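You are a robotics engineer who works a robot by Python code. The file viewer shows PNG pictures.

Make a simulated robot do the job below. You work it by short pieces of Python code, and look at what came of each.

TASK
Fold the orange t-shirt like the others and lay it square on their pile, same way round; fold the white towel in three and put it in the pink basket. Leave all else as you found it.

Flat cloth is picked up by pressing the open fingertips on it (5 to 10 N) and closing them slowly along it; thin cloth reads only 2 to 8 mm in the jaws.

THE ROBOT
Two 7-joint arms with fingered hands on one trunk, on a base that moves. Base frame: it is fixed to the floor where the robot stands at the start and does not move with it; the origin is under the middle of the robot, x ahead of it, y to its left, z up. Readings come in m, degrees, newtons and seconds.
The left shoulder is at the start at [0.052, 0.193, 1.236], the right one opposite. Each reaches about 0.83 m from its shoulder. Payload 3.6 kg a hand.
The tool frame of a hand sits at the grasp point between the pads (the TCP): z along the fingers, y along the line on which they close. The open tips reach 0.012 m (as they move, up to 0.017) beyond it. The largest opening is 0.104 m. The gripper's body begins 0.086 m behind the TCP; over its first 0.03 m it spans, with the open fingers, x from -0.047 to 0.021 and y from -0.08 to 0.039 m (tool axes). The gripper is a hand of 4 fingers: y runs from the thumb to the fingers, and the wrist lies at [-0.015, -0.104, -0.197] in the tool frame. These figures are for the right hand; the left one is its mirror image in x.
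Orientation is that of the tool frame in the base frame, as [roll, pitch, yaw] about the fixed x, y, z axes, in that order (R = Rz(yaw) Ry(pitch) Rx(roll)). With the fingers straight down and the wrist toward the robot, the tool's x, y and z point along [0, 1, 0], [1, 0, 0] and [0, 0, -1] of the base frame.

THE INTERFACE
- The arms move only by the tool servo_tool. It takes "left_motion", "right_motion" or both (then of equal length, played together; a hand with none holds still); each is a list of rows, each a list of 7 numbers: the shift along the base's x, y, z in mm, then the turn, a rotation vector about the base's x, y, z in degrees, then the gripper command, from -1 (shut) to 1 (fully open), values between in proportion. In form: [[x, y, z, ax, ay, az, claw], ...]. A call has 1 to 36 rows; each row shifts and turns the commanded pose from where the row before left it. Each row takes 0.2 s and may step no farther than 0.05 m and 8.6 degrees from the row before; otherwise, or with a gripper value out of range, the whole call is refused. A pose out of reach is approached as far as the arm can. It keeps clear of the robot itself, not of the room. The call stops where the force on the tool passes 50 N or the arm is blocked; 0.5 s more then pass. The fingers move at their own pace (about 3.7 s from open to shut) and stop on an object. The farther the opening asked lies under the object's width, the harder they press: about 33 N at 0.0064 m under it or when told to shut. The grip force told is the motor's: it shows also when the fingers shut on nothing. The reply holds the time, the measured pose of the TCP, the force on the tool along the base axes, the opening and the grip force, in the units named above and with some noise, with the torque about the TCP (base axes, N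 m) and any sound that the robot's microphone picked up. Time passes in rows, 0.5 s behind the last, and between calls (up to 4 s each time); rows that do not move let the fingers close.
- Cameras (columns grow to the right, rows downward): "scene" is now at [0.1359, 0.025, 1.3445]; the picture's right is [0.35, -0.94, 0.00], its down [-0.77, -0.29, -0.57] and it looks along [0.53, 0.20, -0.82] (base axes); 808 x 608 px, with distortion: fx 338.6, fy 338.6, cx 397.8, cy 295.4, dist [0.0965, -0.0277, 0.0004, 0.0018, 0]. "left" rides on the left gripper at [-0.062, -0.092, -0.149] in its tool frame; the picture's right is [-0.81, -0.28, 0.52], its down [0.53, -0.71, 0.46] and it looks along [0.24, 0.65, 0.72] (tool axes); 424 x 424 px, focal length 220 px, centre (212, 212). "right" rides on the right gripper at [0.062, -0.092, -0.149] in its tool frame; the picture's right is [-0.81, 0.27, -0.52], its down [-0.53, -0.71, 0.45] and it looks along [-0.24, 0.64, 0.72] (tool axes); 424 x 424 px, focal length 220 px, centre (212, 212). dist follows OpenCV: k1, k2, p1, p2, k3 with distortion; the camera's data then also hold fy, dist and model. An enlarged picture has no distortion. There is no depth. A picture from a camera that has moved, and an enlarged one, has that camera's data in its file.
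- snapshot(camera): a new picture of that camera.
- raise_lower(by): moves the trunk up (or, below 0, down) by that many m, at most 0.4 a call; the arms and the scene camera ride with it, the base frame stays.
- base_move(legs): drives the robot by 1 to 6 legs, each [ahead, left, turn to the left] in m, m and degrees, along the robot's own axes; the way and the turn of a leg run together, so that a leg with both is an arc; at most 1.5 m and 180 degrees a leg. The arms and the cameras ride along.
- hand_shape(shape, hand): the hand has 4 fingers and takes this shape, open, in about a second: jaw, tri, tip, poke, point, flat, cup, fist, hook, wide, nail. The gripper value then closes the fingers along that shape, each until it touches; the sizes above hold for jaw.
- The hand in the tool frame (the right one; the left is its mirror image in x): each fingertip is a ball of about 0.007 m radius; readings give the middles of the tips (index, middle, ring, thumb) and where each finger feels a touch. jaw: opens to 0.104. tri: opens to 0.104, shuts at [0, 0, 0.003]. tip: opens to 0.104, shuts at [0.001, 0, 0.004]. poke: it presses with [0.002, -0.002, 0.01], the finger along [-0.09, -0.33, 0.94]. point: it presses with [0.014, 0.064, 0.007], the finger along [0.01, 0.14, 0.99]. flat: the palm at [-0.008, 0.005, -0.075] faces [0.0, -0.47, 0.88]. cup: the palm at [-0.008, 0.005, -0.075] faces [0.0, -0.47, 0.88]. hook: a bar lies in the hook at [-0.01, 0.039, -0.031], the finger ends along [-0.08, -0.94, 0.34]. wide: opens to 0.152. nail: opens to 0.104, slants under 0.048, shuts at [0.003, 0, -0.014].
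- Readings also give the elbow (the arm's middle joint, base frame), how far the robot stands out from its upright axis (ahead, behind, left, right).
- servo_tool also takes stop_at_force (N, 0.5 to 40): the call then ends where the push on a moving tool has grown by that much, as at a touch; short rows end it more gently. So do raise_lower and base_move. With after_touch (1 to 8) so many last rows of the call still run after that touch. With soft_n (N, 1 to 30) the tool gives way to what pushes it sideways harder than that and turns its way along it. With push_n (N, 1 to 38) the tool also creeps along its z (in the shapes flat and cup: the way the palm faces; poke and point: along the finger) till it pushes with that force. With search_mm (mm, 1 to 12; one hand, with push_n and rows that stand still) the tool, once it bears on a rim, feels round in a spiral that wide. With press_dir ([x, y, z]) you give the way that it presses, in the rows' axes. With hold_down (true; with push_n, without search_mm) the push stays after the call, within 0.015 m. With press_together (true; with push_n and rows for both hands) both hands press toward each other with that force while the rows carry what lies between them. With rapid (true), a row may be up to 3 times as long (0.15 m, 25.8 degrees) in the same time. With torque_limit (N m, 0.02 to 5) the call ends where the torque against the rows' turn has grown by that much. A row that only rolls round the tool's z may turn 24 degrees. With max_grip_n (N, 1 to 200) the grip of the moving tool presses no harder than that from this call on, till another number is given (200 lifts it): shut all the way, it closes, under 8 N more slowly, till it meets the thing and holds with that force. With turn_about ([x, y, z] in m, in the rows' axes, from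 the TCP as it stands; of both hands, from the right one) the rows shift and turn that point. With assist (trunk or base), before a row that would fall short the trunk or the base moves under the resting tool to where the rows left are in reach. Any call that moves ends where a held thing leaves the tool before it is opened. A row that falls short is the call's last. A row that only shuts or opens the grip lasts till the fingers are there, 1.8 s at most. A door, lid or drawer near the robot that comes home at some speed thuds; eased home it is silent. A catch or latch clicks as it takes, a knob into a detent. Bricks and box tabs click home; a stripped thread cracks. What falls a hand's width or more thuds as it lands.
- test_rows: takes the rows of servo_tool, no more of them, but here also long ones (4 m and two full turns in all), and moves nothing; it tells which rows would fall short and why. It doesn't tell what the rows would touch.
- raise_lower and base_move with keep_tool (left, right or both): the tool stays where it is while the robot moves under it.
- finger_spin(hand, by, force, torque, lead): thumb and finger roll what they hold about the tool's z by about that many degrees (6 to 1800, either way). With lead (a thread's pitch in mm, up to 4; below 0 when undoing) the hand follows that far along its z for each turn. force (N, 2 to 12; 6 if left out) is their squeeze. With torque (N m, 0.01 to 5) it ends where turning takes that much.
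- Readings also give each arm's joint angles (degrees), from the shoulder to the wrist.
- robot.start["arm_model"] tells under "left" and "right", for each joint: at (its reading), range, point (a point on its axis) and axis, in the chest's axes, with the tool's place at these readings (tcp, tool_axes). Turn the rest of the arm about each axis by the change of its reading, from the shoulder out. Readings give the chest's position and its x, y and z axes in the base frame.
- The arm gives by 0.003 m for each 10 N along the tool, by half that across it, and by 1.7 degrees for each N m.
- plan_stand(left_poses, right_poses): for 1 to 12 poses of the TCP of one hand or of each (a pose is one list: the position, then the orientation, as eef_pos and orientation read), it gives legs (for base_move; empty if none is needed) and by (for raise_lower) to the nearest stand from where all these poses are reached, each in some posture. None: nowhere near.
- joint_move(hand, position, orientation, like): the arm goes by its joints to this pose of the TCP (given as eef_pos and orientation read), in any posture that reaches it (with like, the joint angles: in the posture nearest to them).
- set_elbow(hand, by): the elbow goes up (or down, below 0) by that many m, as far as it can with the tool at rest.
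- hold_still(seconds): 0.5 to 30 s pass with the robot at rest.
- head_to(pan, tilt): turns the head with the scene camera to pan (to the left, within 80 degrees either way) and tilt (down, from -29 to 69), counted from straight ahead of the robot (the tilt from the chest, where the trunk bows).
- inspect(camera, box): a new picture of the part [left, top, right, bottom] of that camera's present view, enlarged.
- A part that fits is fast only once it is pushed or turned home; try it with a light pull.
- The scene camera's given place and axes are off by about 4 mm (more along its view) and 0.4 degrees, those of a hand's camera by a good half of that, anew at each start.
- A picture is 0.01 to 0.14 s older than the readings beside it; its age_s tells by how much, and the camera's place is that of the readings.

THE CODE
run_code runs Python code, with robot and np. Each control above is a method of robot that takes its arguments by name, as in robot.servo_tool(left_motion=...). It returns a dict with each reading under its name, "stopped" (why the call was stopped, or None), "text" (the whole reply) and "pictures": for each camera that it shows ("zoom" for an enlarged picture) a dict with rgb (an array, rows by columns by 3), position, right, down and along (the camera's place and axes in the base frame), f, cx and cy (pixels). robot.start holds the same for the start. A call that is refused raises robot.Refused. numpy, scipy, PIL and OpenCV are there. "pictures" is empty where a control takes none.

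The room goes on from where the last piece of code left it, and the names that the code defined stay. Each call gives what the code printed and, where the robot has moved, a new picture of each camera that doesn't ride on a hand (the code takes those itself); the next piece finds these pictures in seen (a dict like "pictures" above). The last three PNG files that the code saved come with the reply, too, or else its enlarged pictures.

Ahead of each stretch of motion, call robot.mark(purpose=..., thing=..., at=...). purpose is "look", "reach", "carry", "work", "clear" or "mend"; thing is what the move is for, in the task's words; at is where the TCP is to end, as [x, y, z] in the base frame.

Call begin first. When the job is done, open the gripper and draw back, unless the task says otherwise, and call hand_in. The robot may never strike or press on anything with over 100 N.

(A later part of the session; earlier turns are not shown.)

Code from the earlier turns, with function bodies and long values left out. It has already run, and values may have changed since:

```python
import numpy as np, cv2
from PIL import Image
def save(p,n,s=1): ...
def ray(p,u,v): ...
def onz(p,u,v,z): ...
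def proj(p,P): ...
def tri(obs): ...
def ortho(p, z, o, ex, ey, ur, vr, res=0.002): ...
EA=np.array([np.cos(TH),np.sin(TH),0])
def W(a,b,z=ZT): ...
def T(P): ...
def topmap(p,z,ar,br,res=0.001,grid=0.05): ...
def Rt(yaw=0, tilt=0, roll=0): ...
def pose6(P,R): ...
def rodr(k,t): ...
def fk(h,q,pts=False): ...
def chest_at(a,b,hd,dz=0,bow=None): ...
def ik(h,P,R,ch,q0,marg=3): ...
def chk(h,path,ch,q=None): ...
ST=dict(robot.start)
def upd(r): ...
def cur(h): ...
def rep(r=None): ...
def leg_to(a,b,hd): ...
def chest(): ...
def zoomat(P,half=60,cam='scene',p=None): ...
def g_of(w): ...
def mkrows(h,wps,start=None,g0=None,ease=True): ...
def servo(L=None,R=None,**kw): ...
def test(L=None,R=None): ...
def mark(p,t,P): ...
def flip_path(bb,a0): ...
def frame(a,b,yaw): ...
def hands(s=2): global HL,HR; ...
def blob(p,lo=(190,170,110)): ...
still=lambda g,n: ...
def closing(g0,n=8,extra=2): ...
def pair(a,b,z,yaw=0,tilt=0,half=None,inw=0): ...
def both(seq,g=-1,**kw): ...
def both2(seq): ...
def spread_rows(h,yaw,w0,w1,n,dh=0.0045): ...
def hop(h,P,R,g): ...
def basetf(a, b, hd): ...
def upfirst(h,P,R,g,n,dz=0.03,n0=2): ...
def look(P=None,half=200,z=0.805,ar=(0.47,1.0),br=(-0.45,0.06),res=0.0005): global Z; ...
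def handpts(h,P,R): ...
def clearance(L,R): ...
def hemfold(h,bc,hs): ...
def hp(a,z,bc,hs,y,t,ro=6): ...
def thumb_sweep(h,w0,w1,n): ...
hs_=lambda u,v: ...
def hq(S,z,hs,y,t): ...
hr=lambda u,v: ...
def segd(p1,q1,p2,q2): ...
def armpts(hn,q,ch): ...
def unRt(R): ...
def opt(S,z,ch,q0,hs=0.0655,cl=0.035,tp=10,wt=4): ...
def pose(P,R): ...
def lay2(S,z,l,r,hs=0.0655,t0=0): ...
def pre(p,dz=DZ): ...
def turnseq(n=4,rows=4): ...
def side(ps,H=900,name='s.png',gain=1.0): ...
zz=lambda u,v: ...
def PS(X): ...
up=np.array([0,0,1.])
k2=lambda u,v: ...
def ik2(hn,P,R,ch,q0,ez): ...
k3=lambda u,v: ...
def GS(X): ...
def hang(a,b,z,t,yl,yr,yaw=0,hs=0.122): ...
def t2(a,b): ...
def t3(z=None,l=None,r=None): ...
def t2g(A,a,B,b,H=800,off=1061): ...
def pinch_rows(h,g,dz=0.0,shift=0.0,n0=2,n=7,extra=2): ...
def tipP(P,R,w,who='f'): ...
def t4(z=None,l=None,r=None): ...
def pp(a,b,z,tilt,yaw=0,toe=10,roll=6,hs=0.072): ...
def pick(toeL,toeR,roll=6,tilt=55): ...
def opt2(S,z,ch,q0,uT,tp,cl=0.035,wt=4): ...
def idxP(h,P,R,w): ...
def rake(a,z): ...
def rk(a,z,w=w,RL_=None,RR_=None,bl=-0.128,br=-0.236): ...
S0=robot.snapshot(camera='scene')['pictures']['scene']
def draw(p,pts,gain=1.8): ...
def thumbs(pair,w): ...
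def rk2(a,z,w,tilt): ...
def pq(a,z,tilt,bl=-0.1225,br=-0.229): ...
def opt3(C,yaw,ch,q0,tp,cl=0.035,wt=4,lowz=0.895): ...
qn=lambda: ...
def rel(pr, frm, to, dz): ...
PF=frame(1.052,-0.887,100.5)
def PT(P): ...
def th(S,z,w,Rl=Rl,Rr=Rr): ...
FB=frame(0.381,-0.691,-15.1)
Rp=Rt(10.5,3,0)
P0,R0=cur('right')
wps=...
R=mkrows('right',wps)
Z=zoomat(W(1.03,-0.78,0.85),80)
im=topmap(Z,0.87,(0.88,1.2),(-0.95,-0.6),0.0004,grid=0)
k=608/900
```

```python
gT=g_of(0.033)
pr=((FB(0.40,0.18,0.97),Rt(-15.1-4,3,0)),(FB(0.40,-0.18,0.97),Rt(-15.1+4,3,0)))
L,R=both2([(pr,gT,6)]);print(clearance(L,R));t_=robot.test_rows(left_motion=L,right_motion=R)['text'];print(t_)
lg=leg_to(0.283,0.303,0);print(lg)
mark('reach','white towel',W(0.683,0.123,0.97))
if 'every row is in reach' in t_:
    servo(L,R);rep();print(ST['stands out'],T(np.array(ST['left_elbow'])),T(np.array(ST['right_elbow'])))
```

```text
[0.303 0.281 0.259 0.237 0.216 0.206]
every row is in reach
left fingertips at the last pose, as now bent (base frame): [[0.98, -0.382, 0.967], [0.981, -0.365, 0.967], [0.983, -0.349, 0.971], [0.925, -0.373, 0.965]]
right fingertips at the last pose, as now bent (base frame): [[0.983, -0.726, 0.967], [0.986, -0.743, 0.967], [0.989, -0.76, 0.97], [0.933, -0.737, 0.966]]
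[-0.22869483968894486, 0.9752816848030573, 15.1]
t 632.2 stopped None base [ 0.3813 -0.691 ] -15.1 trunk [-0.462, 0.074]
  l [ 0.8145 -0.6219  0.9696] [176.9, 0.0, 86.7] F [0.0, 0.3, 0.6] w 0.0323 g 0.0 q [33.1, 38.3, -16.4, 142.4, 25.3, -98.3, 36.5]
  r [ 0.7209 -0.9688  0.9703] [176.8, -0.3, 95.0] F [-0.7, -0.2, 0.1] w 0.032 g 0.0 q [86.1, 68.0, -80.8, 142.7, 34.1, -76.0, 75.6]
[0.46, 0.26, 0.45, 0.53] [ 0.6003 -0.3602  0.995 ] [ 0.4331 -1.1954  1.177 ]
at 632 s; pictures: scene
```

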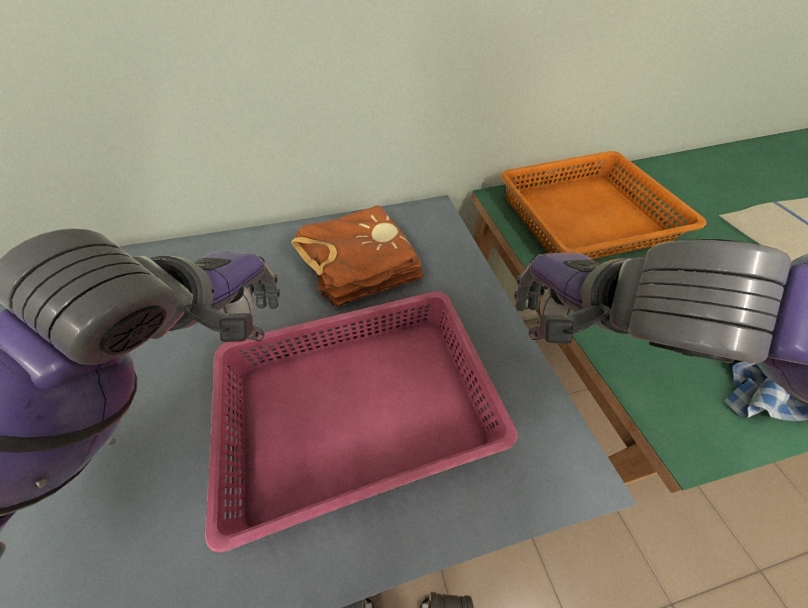

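```python
r=upd(robot.base_move(legs=[lg]));print(r['stopped']);rep();hands()
S1=robot.snapshot(camera='scene')['pictures']['scene']
Image.fromarray(topmap(S1,0.803,(0.48,1.06),(0.08,0.54),0.0006)).save('m.png')
```

```text
None
t 641.2 stopped None base [0.2755 0.3052] 0.5 trunk [-0.462, 0.074]
  l [0.6764 0.4915 0.9697] [177.0, 0.1, 102.1] F [0.2, 0.2, 0.6] w 0.0323 g 0.1 q [33.0, 38.3, -16.2, 142.5, 25.5, -98.2, 36.5]
  r [0.6793 0.1317 0.9704] [176.8, -0.3, 110.5] F [-0.2, -0.2, 0.3] w 0.0347 g 0.0 q [86.1, 68.1, -80.8, 142.8, 34.1, -76.0, 75.6]
at 641 s; pictures: scene, hands.png, m.png
```

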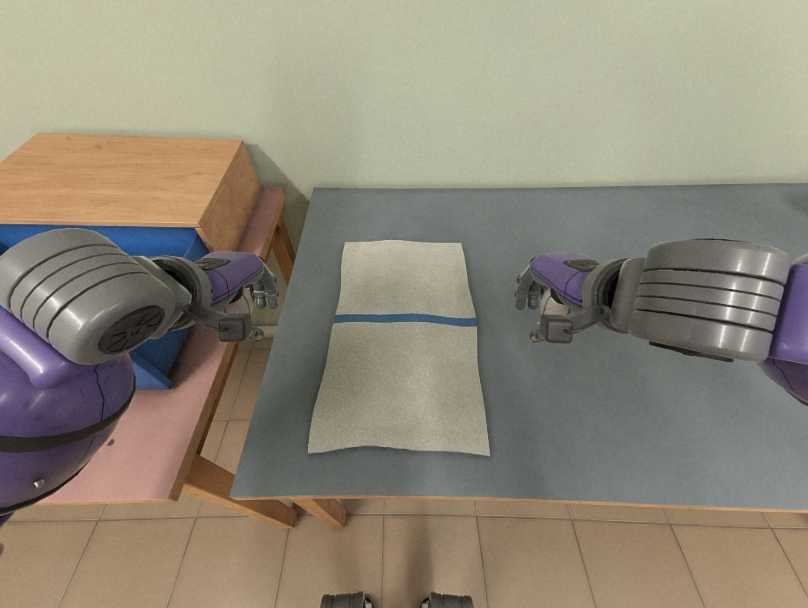

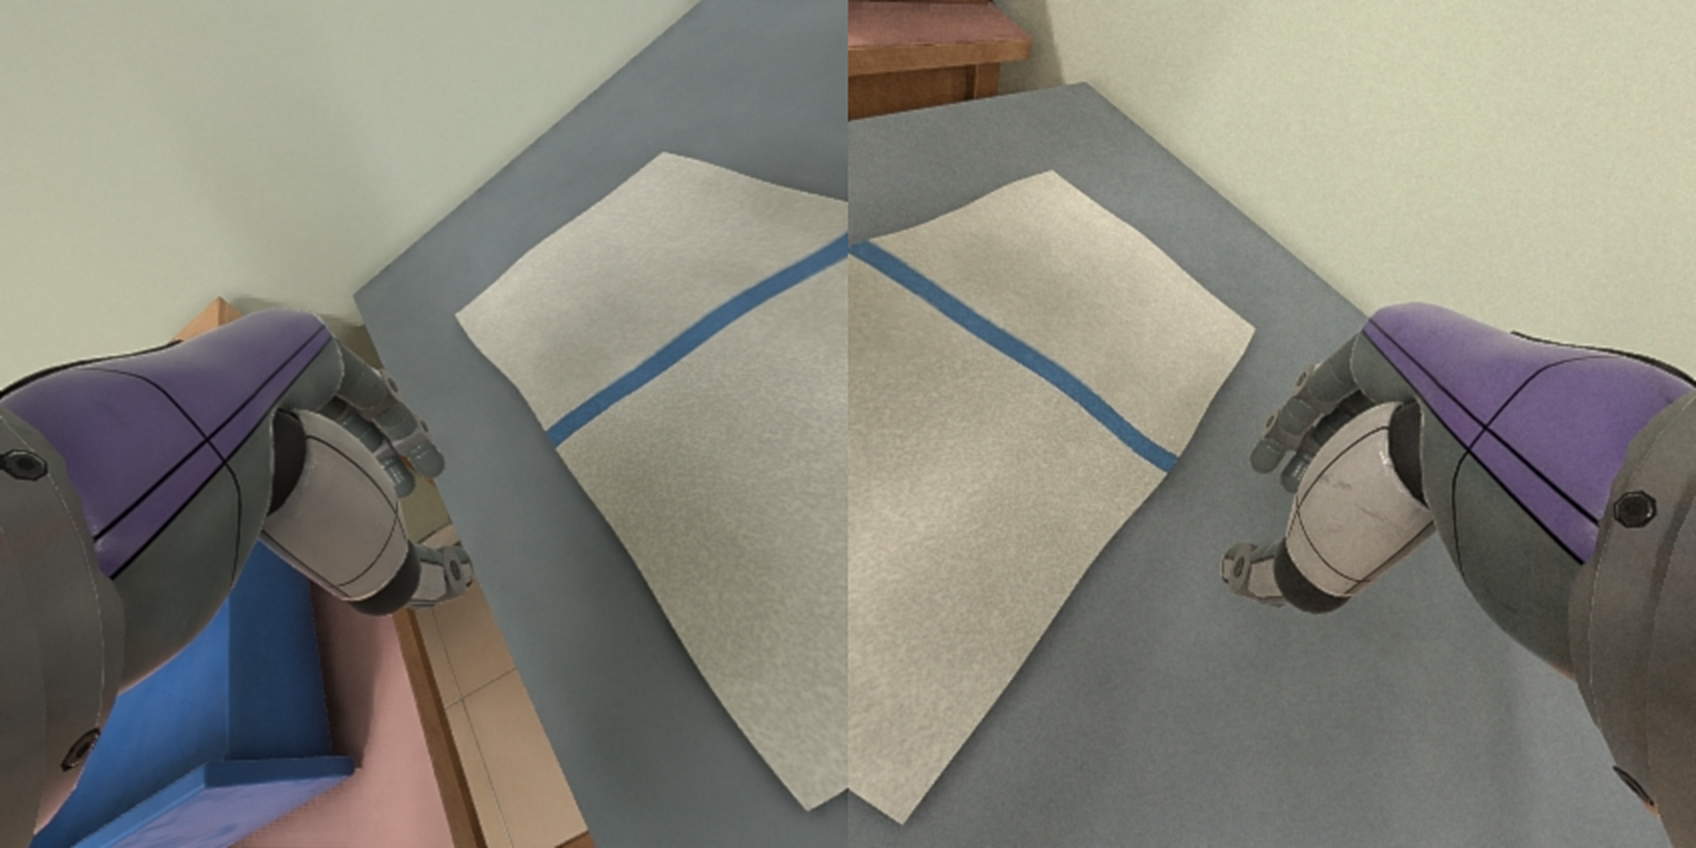

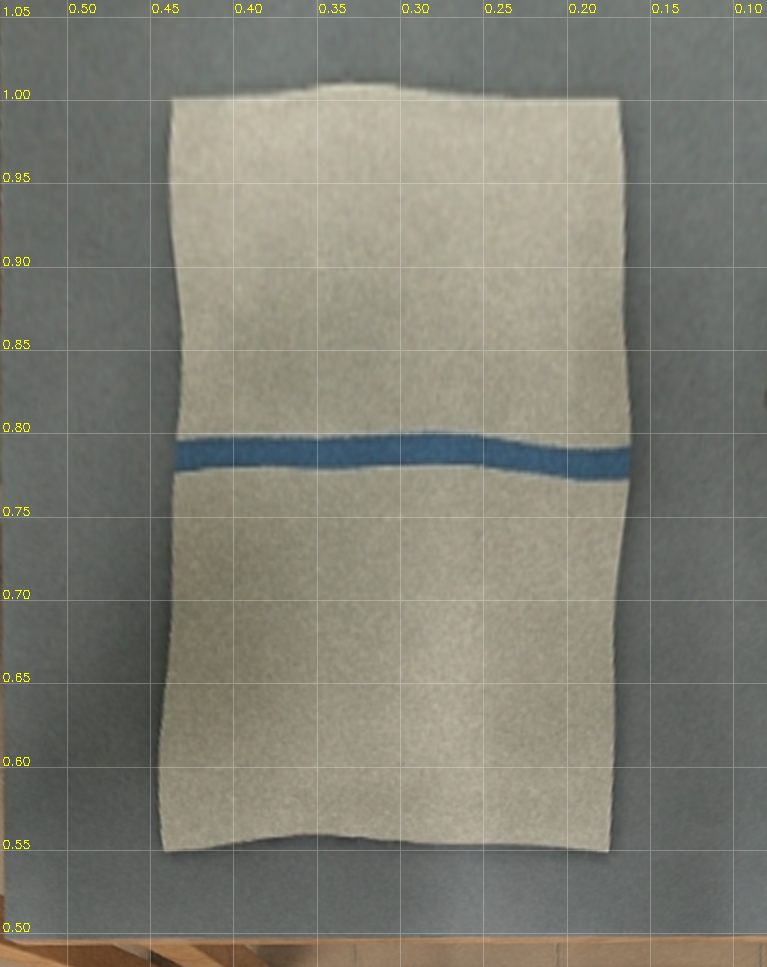

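```python
for nm,s_,l_,r_ in[('nearL',(308,453),(807,811),None),('nearR',(490,456),None,(902,825)),('farL',(344,242),(456,315),(1052,170)),('farR',(461,243),(664,152),(1255,328))]:
    o=[(S1,*s_)]
    if l_: o.append((HL,l_[0]/2,l_[1]/2))
    if r_: o.append((HR,(r_[0]-848)/2,r_[1]/2))
    X,res=tri(o);print(nm,T(X).round(4),res,[T(onz(p,u,v,0.804)).round(3) for p,u,v in o])
print(T(np.array(ST['left_elbow'])),T(np.array(ST['right_elbow'])))
```

```text
nearL [0.547  0.4392 0.8115] [0.0004, 0.0004] [array([0.549, 0.441, 0.804]), array([0.546, 0.44 , 0.804])]
nearR [0.5466 0.1755 0.8095] [0.0007, 0.0007] [array([0.548, 0.175, 0.804]), array([0.546, 0.175, 0.804])]
farL [0.9919 0.4354 0.811 ] [0.0009, 0.0005, 0.0005] [array([0.999, 0.438, 0.804]), array([1.002, 0.435, 0.804]), array([1.002, 0.441, 0.804])]
farR [0.9906 0.1712 0.8124] [0.0014, 0.0012, 0.0004] [array([0.998, 0.168, 0.804]), array([1.004, 0.164, 0.804]), array([1.002, 0.171, 0.804])]
[0.4004 0.6866 0.995 ] [ 0.4628 -0.1641  1.177 ]
at 641 s; pictures: none, as the robot has not moved
```

```python
gT=g_of(0.031);RV=Rt(0,0,0)
def tp_(a,z,tilt=0,bl=0.411,br=0.202,da=0.0): return (W(a+da,bl,z),Rt(0,tilt,0)),(W(a,br,z),Rt(0,tilt,0))
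seq=[(tp_(0.60,0.88,1,0.425,0.19),gT,5),(tp_(0.572,0.835,da=0.002),gT,3),(tp_(0.571,0.821,da=0.002),gT,2)]
L,R=both2(seq);print(clearance(L,R));t_=robot.test_rows(left_motion=L,right_motion=R)['text'];print(t_)
if 'every row is in reach' in t_:
    mark('reach','white towel',seq[-1][0][1][0])
    servo(L,R);rep();hands();print(T(np.array(ST['left_elbow'])),T(np.array(ST['right_elbow'])))
```

```text
[0.183 0.145 0.112 0.085 0.065 0.052 0.043 0.041 0.041 0.041]
left hand would fall short: row 2, 3, 4 (row 2: joint 4 at its end (1 is at the shoulder); short by 0.034 m and 1.0 degrees; another posture of the arm reaches the last pose; with assist the robot looks for a place from which the rows are in reach)
right hand would fall short: row 2, 3, 4, 6 (row 2: joint 4 at its end (1 is at the shoulder); short by 0.034 m and 1.0 degrees; another posture of the arm reaches the last pose; with assist the robot looks for a place from which the rows are in reach)
left fingertips at the last pose, as now bent (base frame): [[0.463, 0.553, 0.817], [0.458, 0.569, 0.817], [0.454, 0.586, 0.821], [0.415, 0.545, 0.818]]
right fingertips at the last pose, as now bent (base frame): [[0.516, 0.363, 0.817], [0.52, 0.347, 0.817], [0.525, 0.33, 0.82], [0.47, 0.344, 0.818]]
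at 641 s; pictures: scene
```

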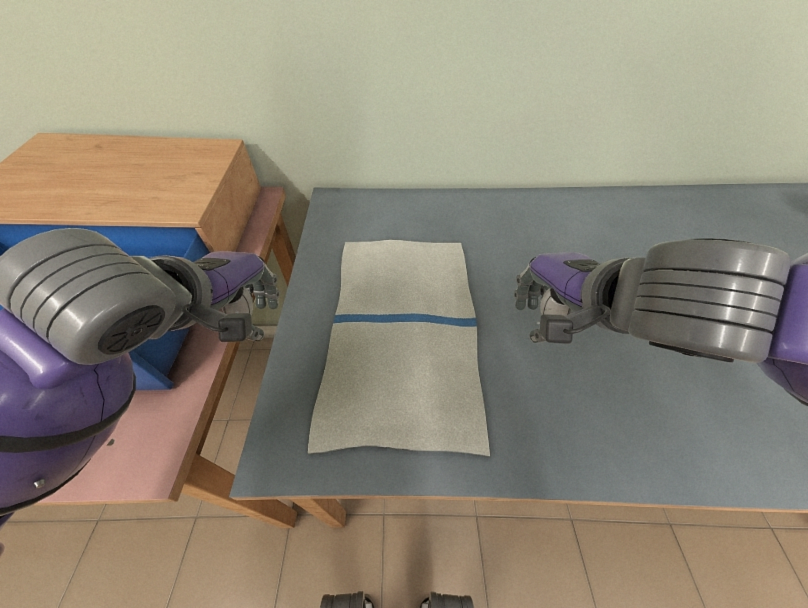

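```python
seq=[(tp_(0.655,0.895,0,0.45,0.165),gT,4),(tp_(0.605,0.85,0,0.42,0.193),gT,3),(tp_(0.574,0.831,da=0.002),gT,2),(tp_(0.571,0.821,da=0.002),gT,2)]
L,R=both2(seq);print(clearance(L,R));t_=robot.test_rows(left_motion=L,right_motion=R)['text'];print(t_)
if 'every row is in reach' in t_:
    mark('reach','white towel',seq[-1][0][1][0])
    servo(L,R);rep();hands();print(T(np.array(ST['left_elbow'])),T(np.array(ST['right_elbow'])))
```

```text
[0.193 0.168 0.143 0.117 0.094 0.071 0.056 0.044 0.041 0.041 0.041]
every row is in reach
left fingertips at the last pose, as now bent (base frame): [[0.463, 0.553, 0.817], [0.458, 0.569, 0.817], [0.454, 0.585, 0.821], [0.416, 0.545, 0.818]]
right fingertips at the last pose, as now bent (base frame): [[0.516, 0.363, 0.817], [0.52, 0.347, 0.817], [0.525, 0.33, 0.82], [0.47, 0.344, 0.818]]
t 643.9 stopped None base [0.2754 0.3053] 0.5 trunk [-0.462, 0.074]
  l [0.5734 0.4113 0.8205] [179.9, -0.1, 105.9] F [0.2, 0.2, 0.4] w 0.0306 g 0.1 q [9.8, 31.5, -40.9, 138.1, -13.4, -83.3, 49.6]
  r [0.5714 0.202  0.821 ] [179.9, 0.0, 106.0] F [-0.3, -0.5, 0.6] w 0.0314 g 0.1 q [62.4, 48.5, -98.7, 138.8, -2.8, -90.5, 96.1]
[0.2889 0.6455 0.96  ] [ 0.477  -0.0995  1.059 ]
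at 644 s; pictures: scene, hands.png
```

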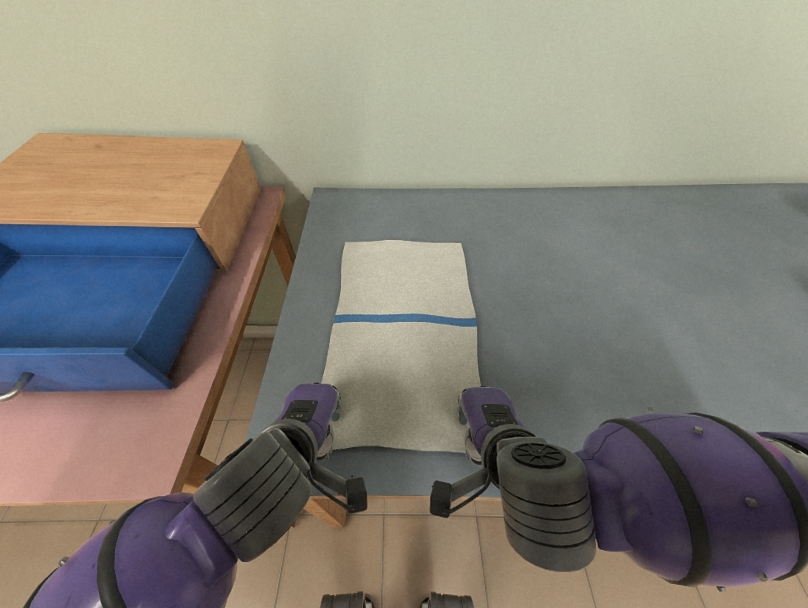

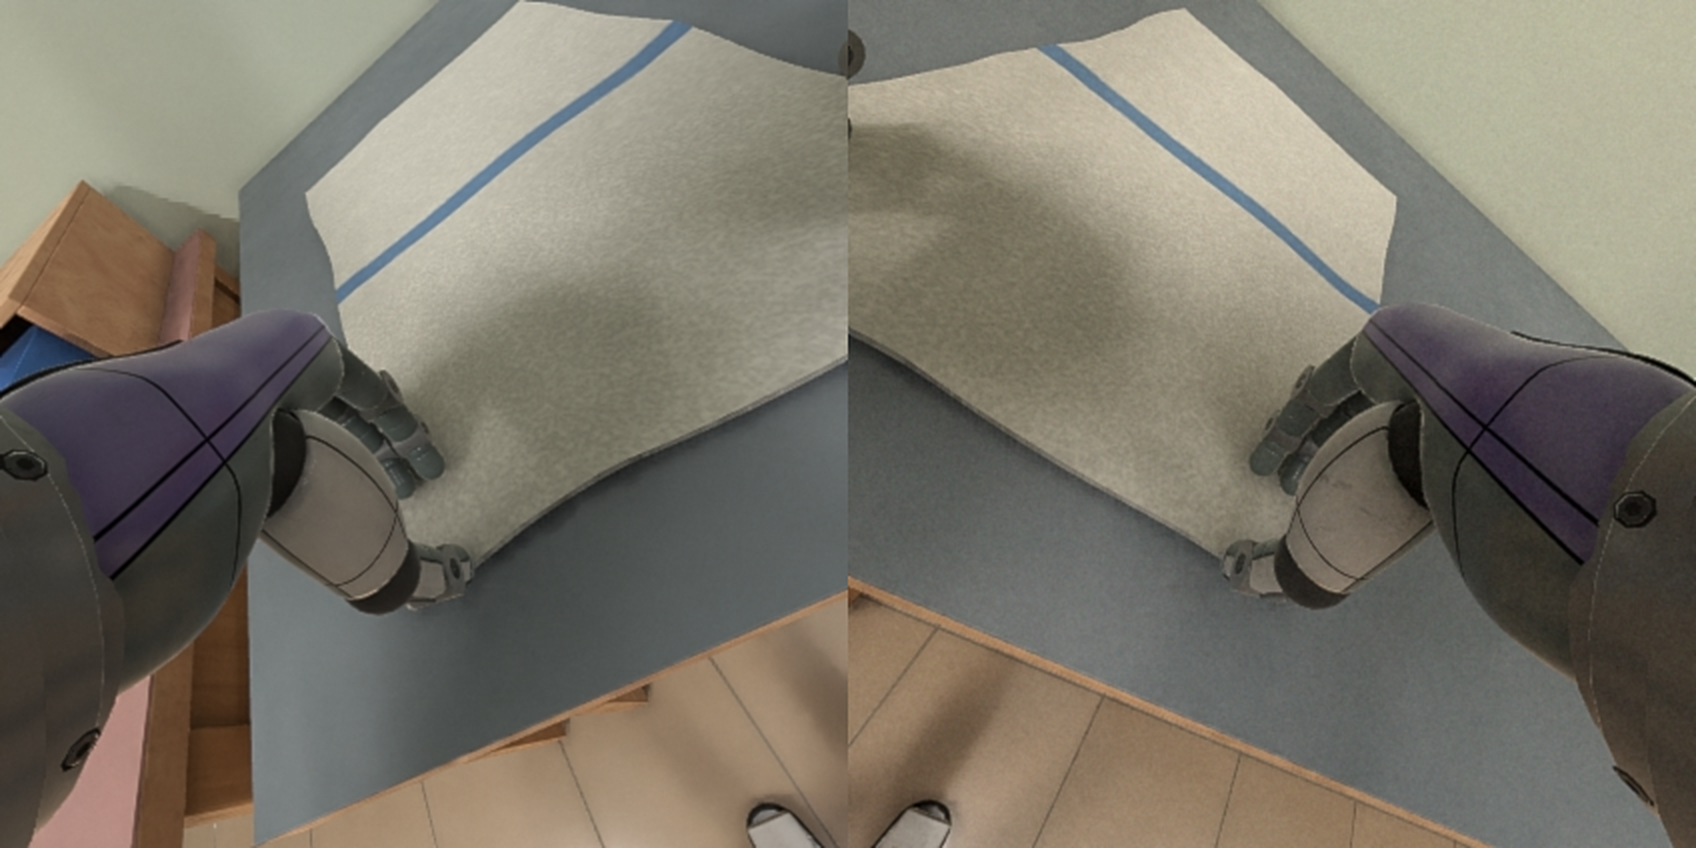

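```python
mark('work','white towel',W(0.579,0.202,0.812))
L=pinch_rows('left',gT,-0.004,0.008,n0=4,n=8,extra=1);R=pinch_rows('right',gT,-0.004,0.008,n0=4,n=8,extra=1)
servo(L,R,push_n=7);rep();hands()
```

```text
t 647.0 stopped None base [0.2754 0.3053] 0.5 trunk [-0.462, 0.074]
  l [0.581  0.4099 0.8138] [179.7, 0.1, 105.9] F [-1.1, -0.9, 6.7] w 0.0056 g 33.0 q [10.6, 31.0, -40.5, 135.9, -12.8, -81.6, 49.5]
  r [0.579  0.2032 0.8138] [179.7, -0.2, 106.0] F [-1.7, 0.0, 9.1] w 0.0056 g 33.2 q [62.1, 48.2, -98.0, 136.5, -2.7, -88.4, 95.9]
at 647 s; pictures: scene, hands.png
```

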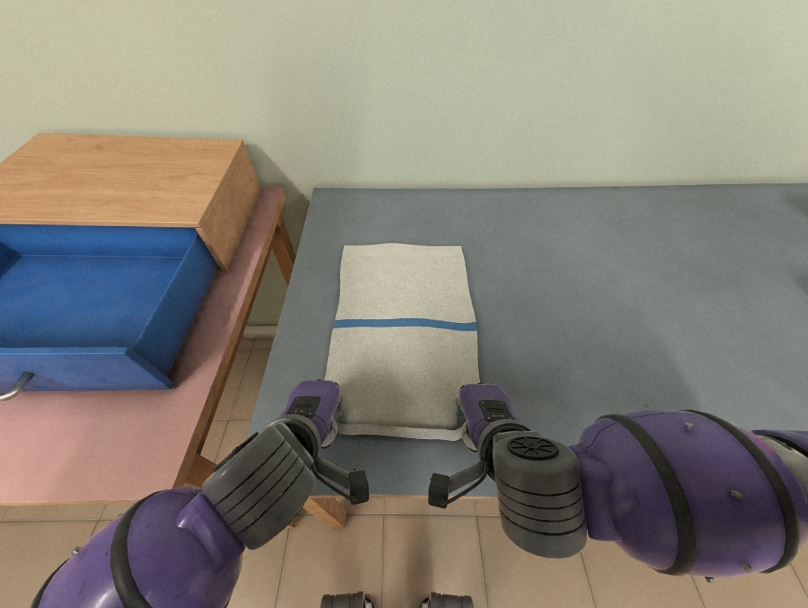

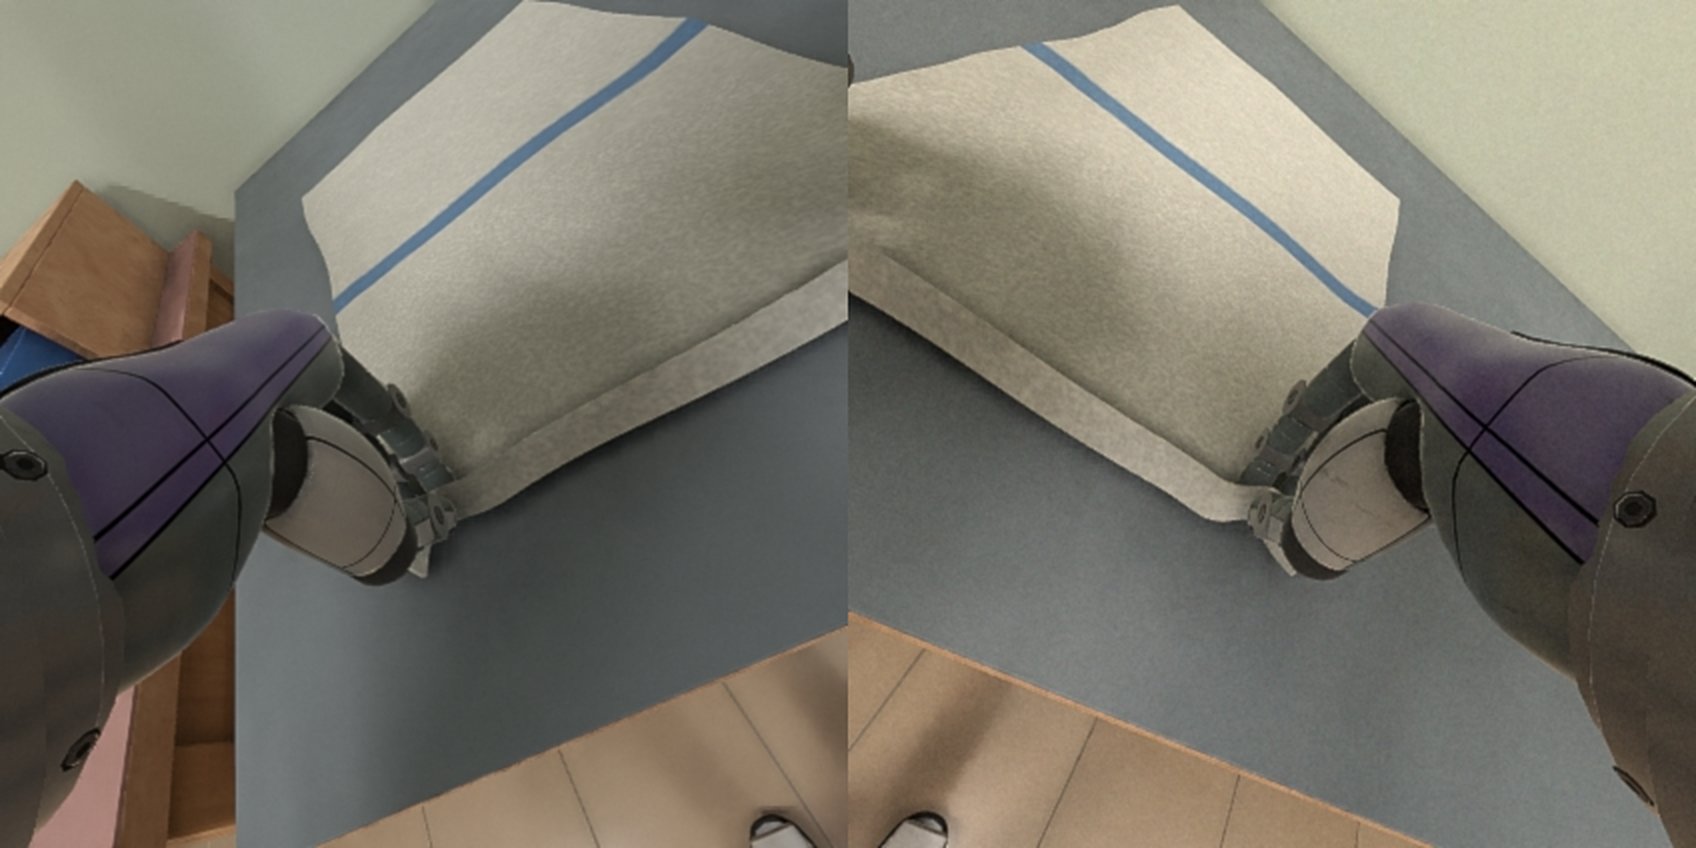

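```python
bl,br=0.408,0.203
seq=[(tp_(0.59,0.84,0,bl,br,0.002),3),(tp_(0.635,0.872,-4,bl-0.001,br,0.002),3),(tp_(0.70,0.884,-12,bl-0.003,br-0.002,0.002),4),(tp_(0.755,0.866,-20,bl-0.005,br-0.004,0.002),4),(tp_(0.783,0.84,-27,bl-0.006,br-0.005,0.002),3)]
L,R=both(seq);t_=robot.test_rows(left_motion=L,right_motion=R)['text'];print(t_)
if 'every row is in reach' in t_:
    mark('work','white towel',seq[-1][0][1][0])
    servo(L,R);rep();hands();print(T(np.array(ST['left_elbow'])),T(np.array(ST['right_elbow'])))
    Z=zoomat(W(0.76,0.30,0.81),130);sz=Z['rgb'].shape[0]/900
    side([Z],900,'z.png',1.1)
```

```text
every row is in reach
left fingertips at the last pose, as now bent (base frame): [[0.655, 0.598, 0.828], [0.647, 0.614, 0.831], [0.642, 0.631, 0.835], [0.643, 0.6, 0.838]]
right fingertips at the last pose, as now bent (base frame): [[0.705, 0.413, 0.828], [0.71, 0.395, 0.829], [0.711, 0.378, 0.834], [0.699, 0.403, 0.839]]
t 651.0 stopped None base [0.2754 0.3053] 0.5 trunk [-0.462, 0.074]
  l [0.7852 0.4029 0.8373] [-152.8, -0.1, 105.7] F [0.2, -0.9, 0.8] w 0.0031 g 33.0 q [59.5, 12.6, -34.4, 80.6, 25.4, -97.7, 30.1]
  r [0.7833 0.1969 0.8371] [-152.9, 0.3, 106.1] F [0.4, 0.3, 1.3] w 0.0023 g 33.3 q [83.7, 31.4, -79.2, 83.0, 59.0, -77.0, 52.4]
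[0.5329 0.5532 1.005 ] [ 0.5812 -0.0221  1.107 ]
at 651 s; pictures: scene, hands.png, z.png
```

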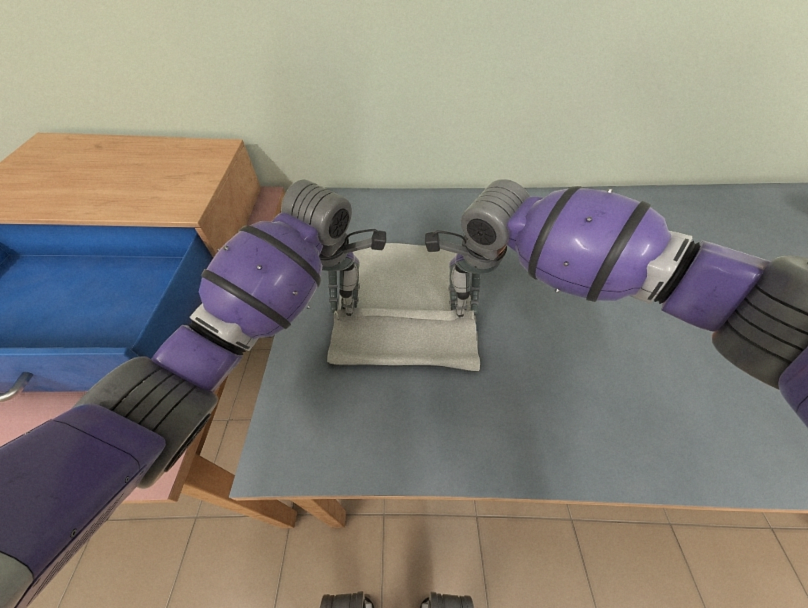

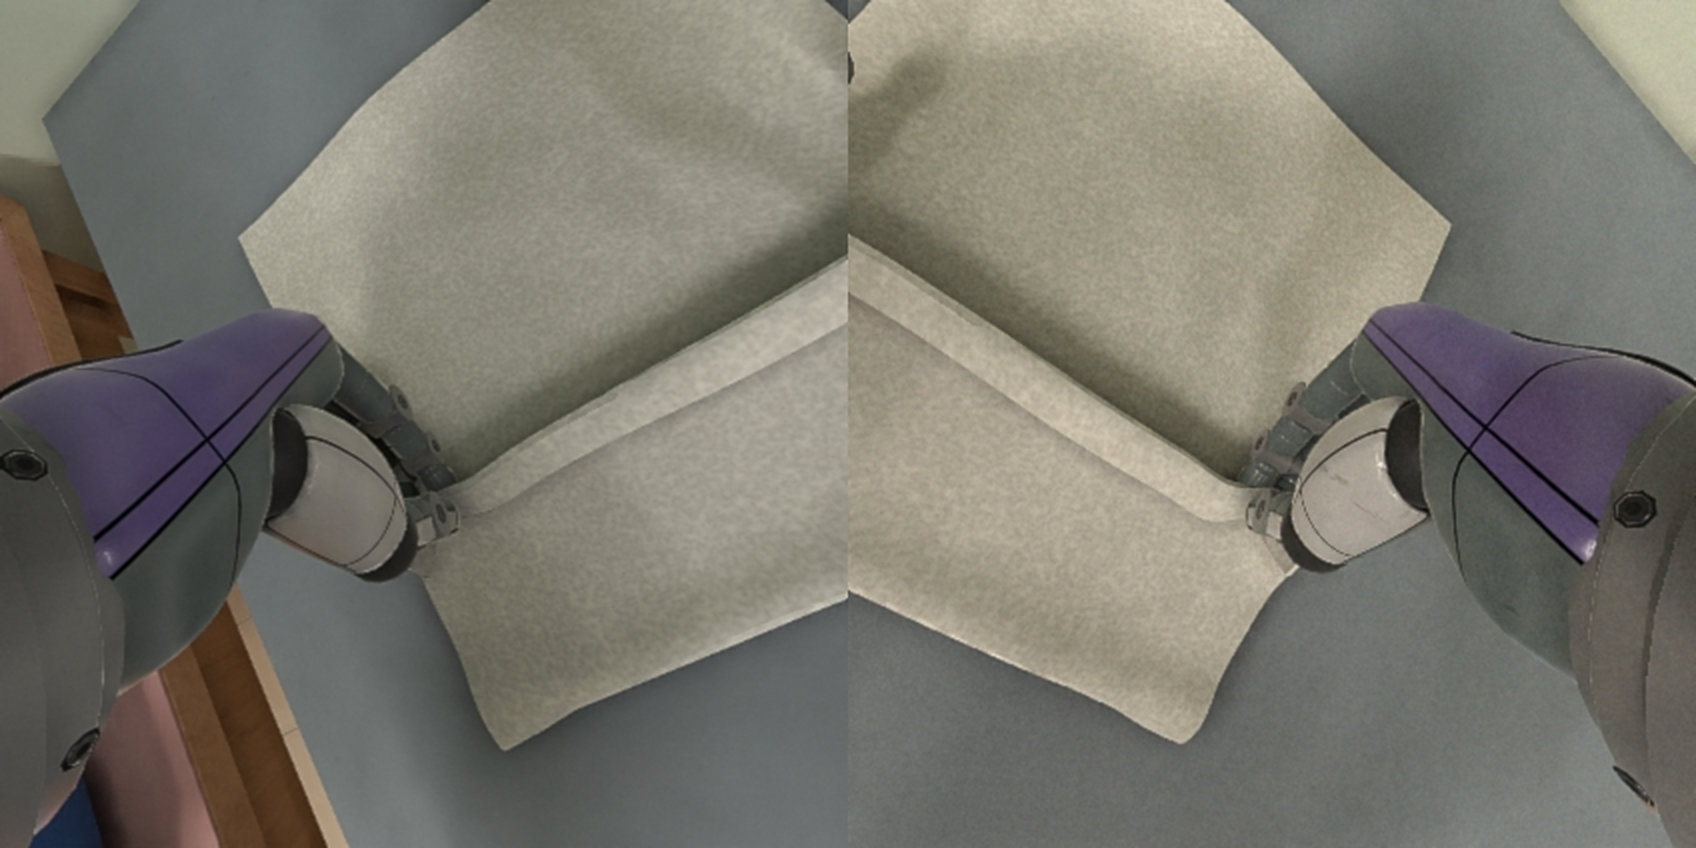

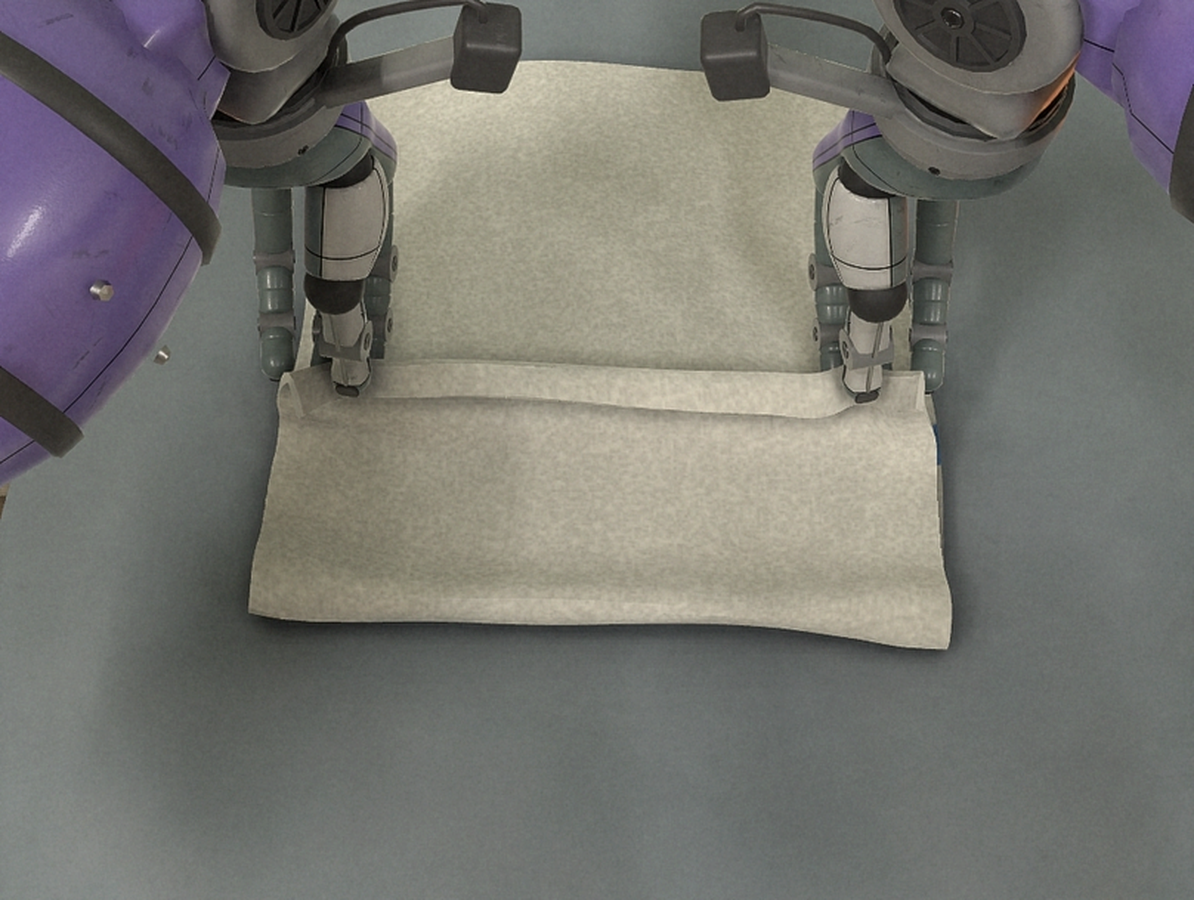

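```python
for nm,args in[('foldL',((249,610),(505,749),None)),('foldR',((948,648),None,(1183,743))),('loopL',((281,378),None,None)),('tailR',((923,410),None,(1290,574)))]:
    if args[1] is None and args[2] is None: continue
    print(nm,t4(*args))
print('farL',T(onz(HL,239/2,238/2,0.81)).round(3),'farR',T(onz(HR,(1451-848)/2,226/2,0.81)).round(3))
for z in(0.815,0.825): print(z,[T(onz(Z,u*sz,v*sz,z)).round(3) for u,v in[(300,621),(600,625),(850,637)]])
print([T(onz(Z,u*sz,v*sz,0.84)).round(3) for u,v in[(600,365),(600,402),(281,378),(923,372)]])
print(T(onz(Z,560*sz,61*sz,0.81)))
```

```text
foldL (array([0.686, 0.431, 0.819]), [0.0002, 0.0002])
foldR (array([0.68 , 0.17 , 0.807]), [0.0014, 0.0014])
tailR (array([0.765, 0.175, 0.838]), [0.0002, 0.0002])
farL [0.984 0.436 0.81 ] farR [0.985 0.172 0.81 ]
0.815 [array([0.684, 0.412, 0.815]), array([0.684, 0.301, 0.815]), array([0.68 , 0.209, 0.815])]
0.825 [array([0.679, 0.41 , 0.825]), array([0.679, 0.301, 0.825]), array([0.675, 0.211, 0.825])]
[array([0.784, 0.301, 0.84 ]), array([0.766, 0.301, 0.84 ]), array([0.776, 0.427, 0.84 ]), array([0.782, 0.174, 0.84 ])]
[0.9892 0.3207 0.81  ]
at 651 s; pictures: none, as the robot has not moved
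```

```python
bl,br=0.404,0.198
def tt_(a,z,w,tilt,who='t',da=0.0):
    R_=Rt(0,tilt,0);return (tipP(W(a+da,bl,z),R_,w,who),R_),(tipP(W(a,br,z),R_,w,who),R_)
seq=[(tp_(0.797,0.832,-25,bl,br,-0.001),-1,3),(tt_(0.791,0.834,0.026,-13),g_of(0.026),5)]
L,R=both2(seq)
mark('work','white towel',seq[-1][0][1][0])
servo(L,R);rep();hands()
Z=zoomat(W(0.78,0.30,0.81),110);sz=Z['rgb'].shape[0]/900
side([Z],900,'z.png',1.1)
```

```text
t 653.2 stopped None base [0.2755 0.3053] 0.5 trunk [-0.462, 0.074]
  l [0.8117 0.4048 0.8325] [-166.7, -0.2, 106.2] F [-0.2, -0.3, 0.6] w 0.0254 g 0.0 q [54.9, 15.1, -35.6, 87.0, 17.8, -86.4, 32.9]
  r [0.8114 0.198  0.8328] [-166.9, -0.2, 105.7] F [0.2, -0.5, 0.8] w 0.0247 g 0.0 q [82.0, 34.1, -81.2, 88.8, 44.9, -68.6, 60.9]
at 653 s; pictures: scene, hands.png, z.png
```

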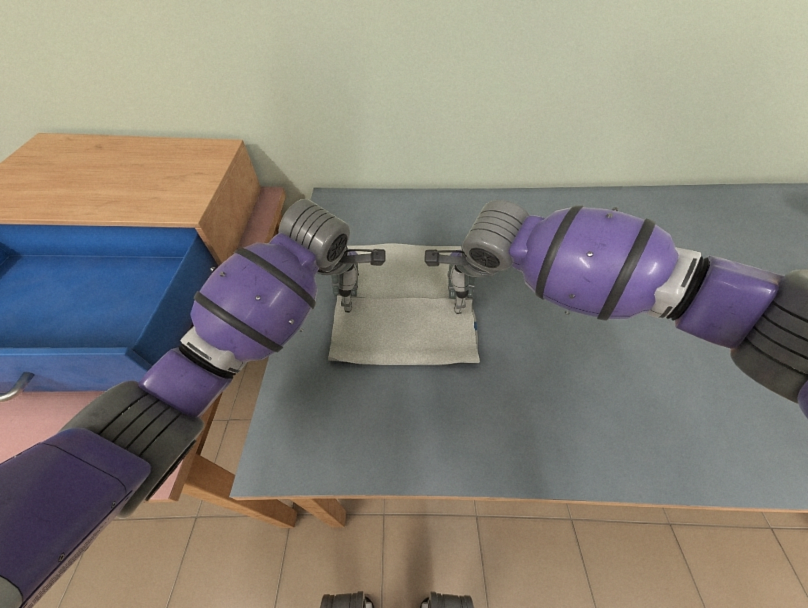

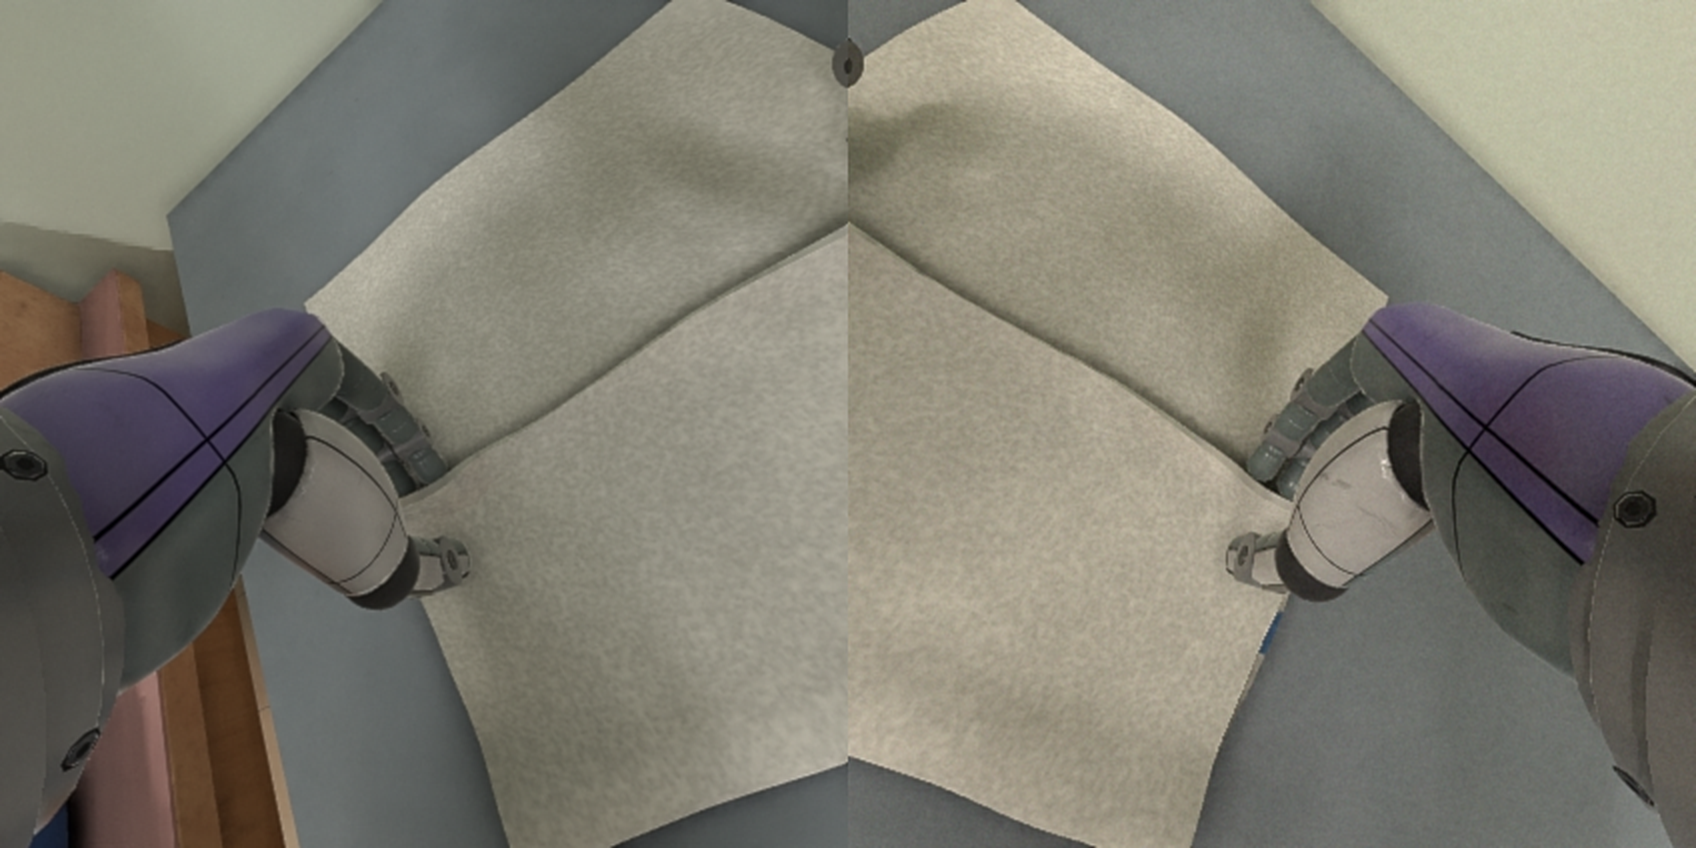

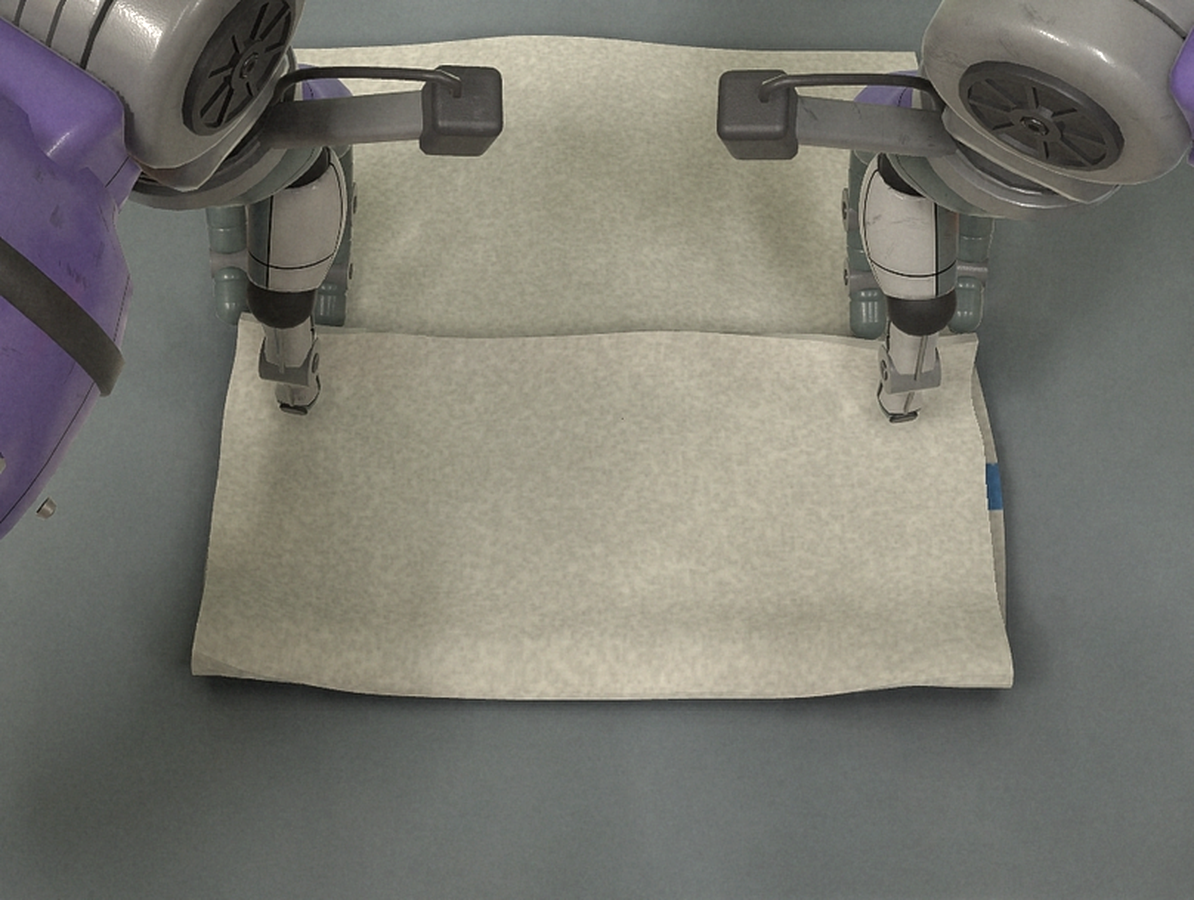

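```python
print('farL',T(onz(HL,304/2,303/2,0.81)).round(3),'farR',T(onz(HR,(1388-848)/2,298/2,0.81)).round(3))
bl,br=0.409,0.199
seq=[(tp_(0.835,0.85,-10,0.405,0.198),g_of(0.03),2),(tp_(0.90,0.86,-4,bl,br),gT,3),(tp_(0.956,0.838,0,bl,br),gT,3),(tp_(0.962,0.821,0,bl,br),gT,2)]
L,R=both2(seq);t_=robot.test_rows(left_motion=L,right_motion=R)['text'];print(t_)
if 'every row is in reach' in t_:
    mark('reach','white towel',seq[-1][0][1][0])
    servo(L,R);rep();hands()
    Z=zoomat(W(0.80,0.30,0.81),110);sz=Z['rgb'].shape[0]/900
    Image.fromarray(topmap(Z,0.815,(0.64,1.03),(0.12,0.50),0.0005)).save('m.png')
```

```text
farL [0.984 0.436 0.81 ] farR [0.984 0.172 0.81 ]
every row is in reach
left fingertips at the last pose, as now bent (base frame): [[0.834, 0.656, 0.818], [0.83, 0.672, 0.818], [0.825, 0.689, 0.822], [0.793, 0.651, 0.819]]
right fingertips at the last pose, as now bent (base frame): [[0.889, 0.466, 0.817], [0.894, 0.45, 0.817], [0.899, 0.434, 0.821], [0.851, 0.449, 0.818]]
t 655.7 stopped None base [0.2754 0.3053] 0.5 trunk [-0.462, 0.074]
  l [0.9626 0.4085 0.8219] [179.9, 0.1, 105.5] F [0.1, 0.2, 0.7] w 0.0313 g 0.0 q [72.5, 3.9, -34.9, 43.0, 14.6, -52.8, 23.9]
  r [0.9625 0.199  0.821 ] [-179.8, 0.0, 106.0] F [-0.3, -0.4, 0.7] w 0.029 g 0.0 q [85.3, 14.8, -78.9, 45.2, 43.1, -45.4, 44.6]
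at 656 s; pictures: scene, hands.png, m.png
```

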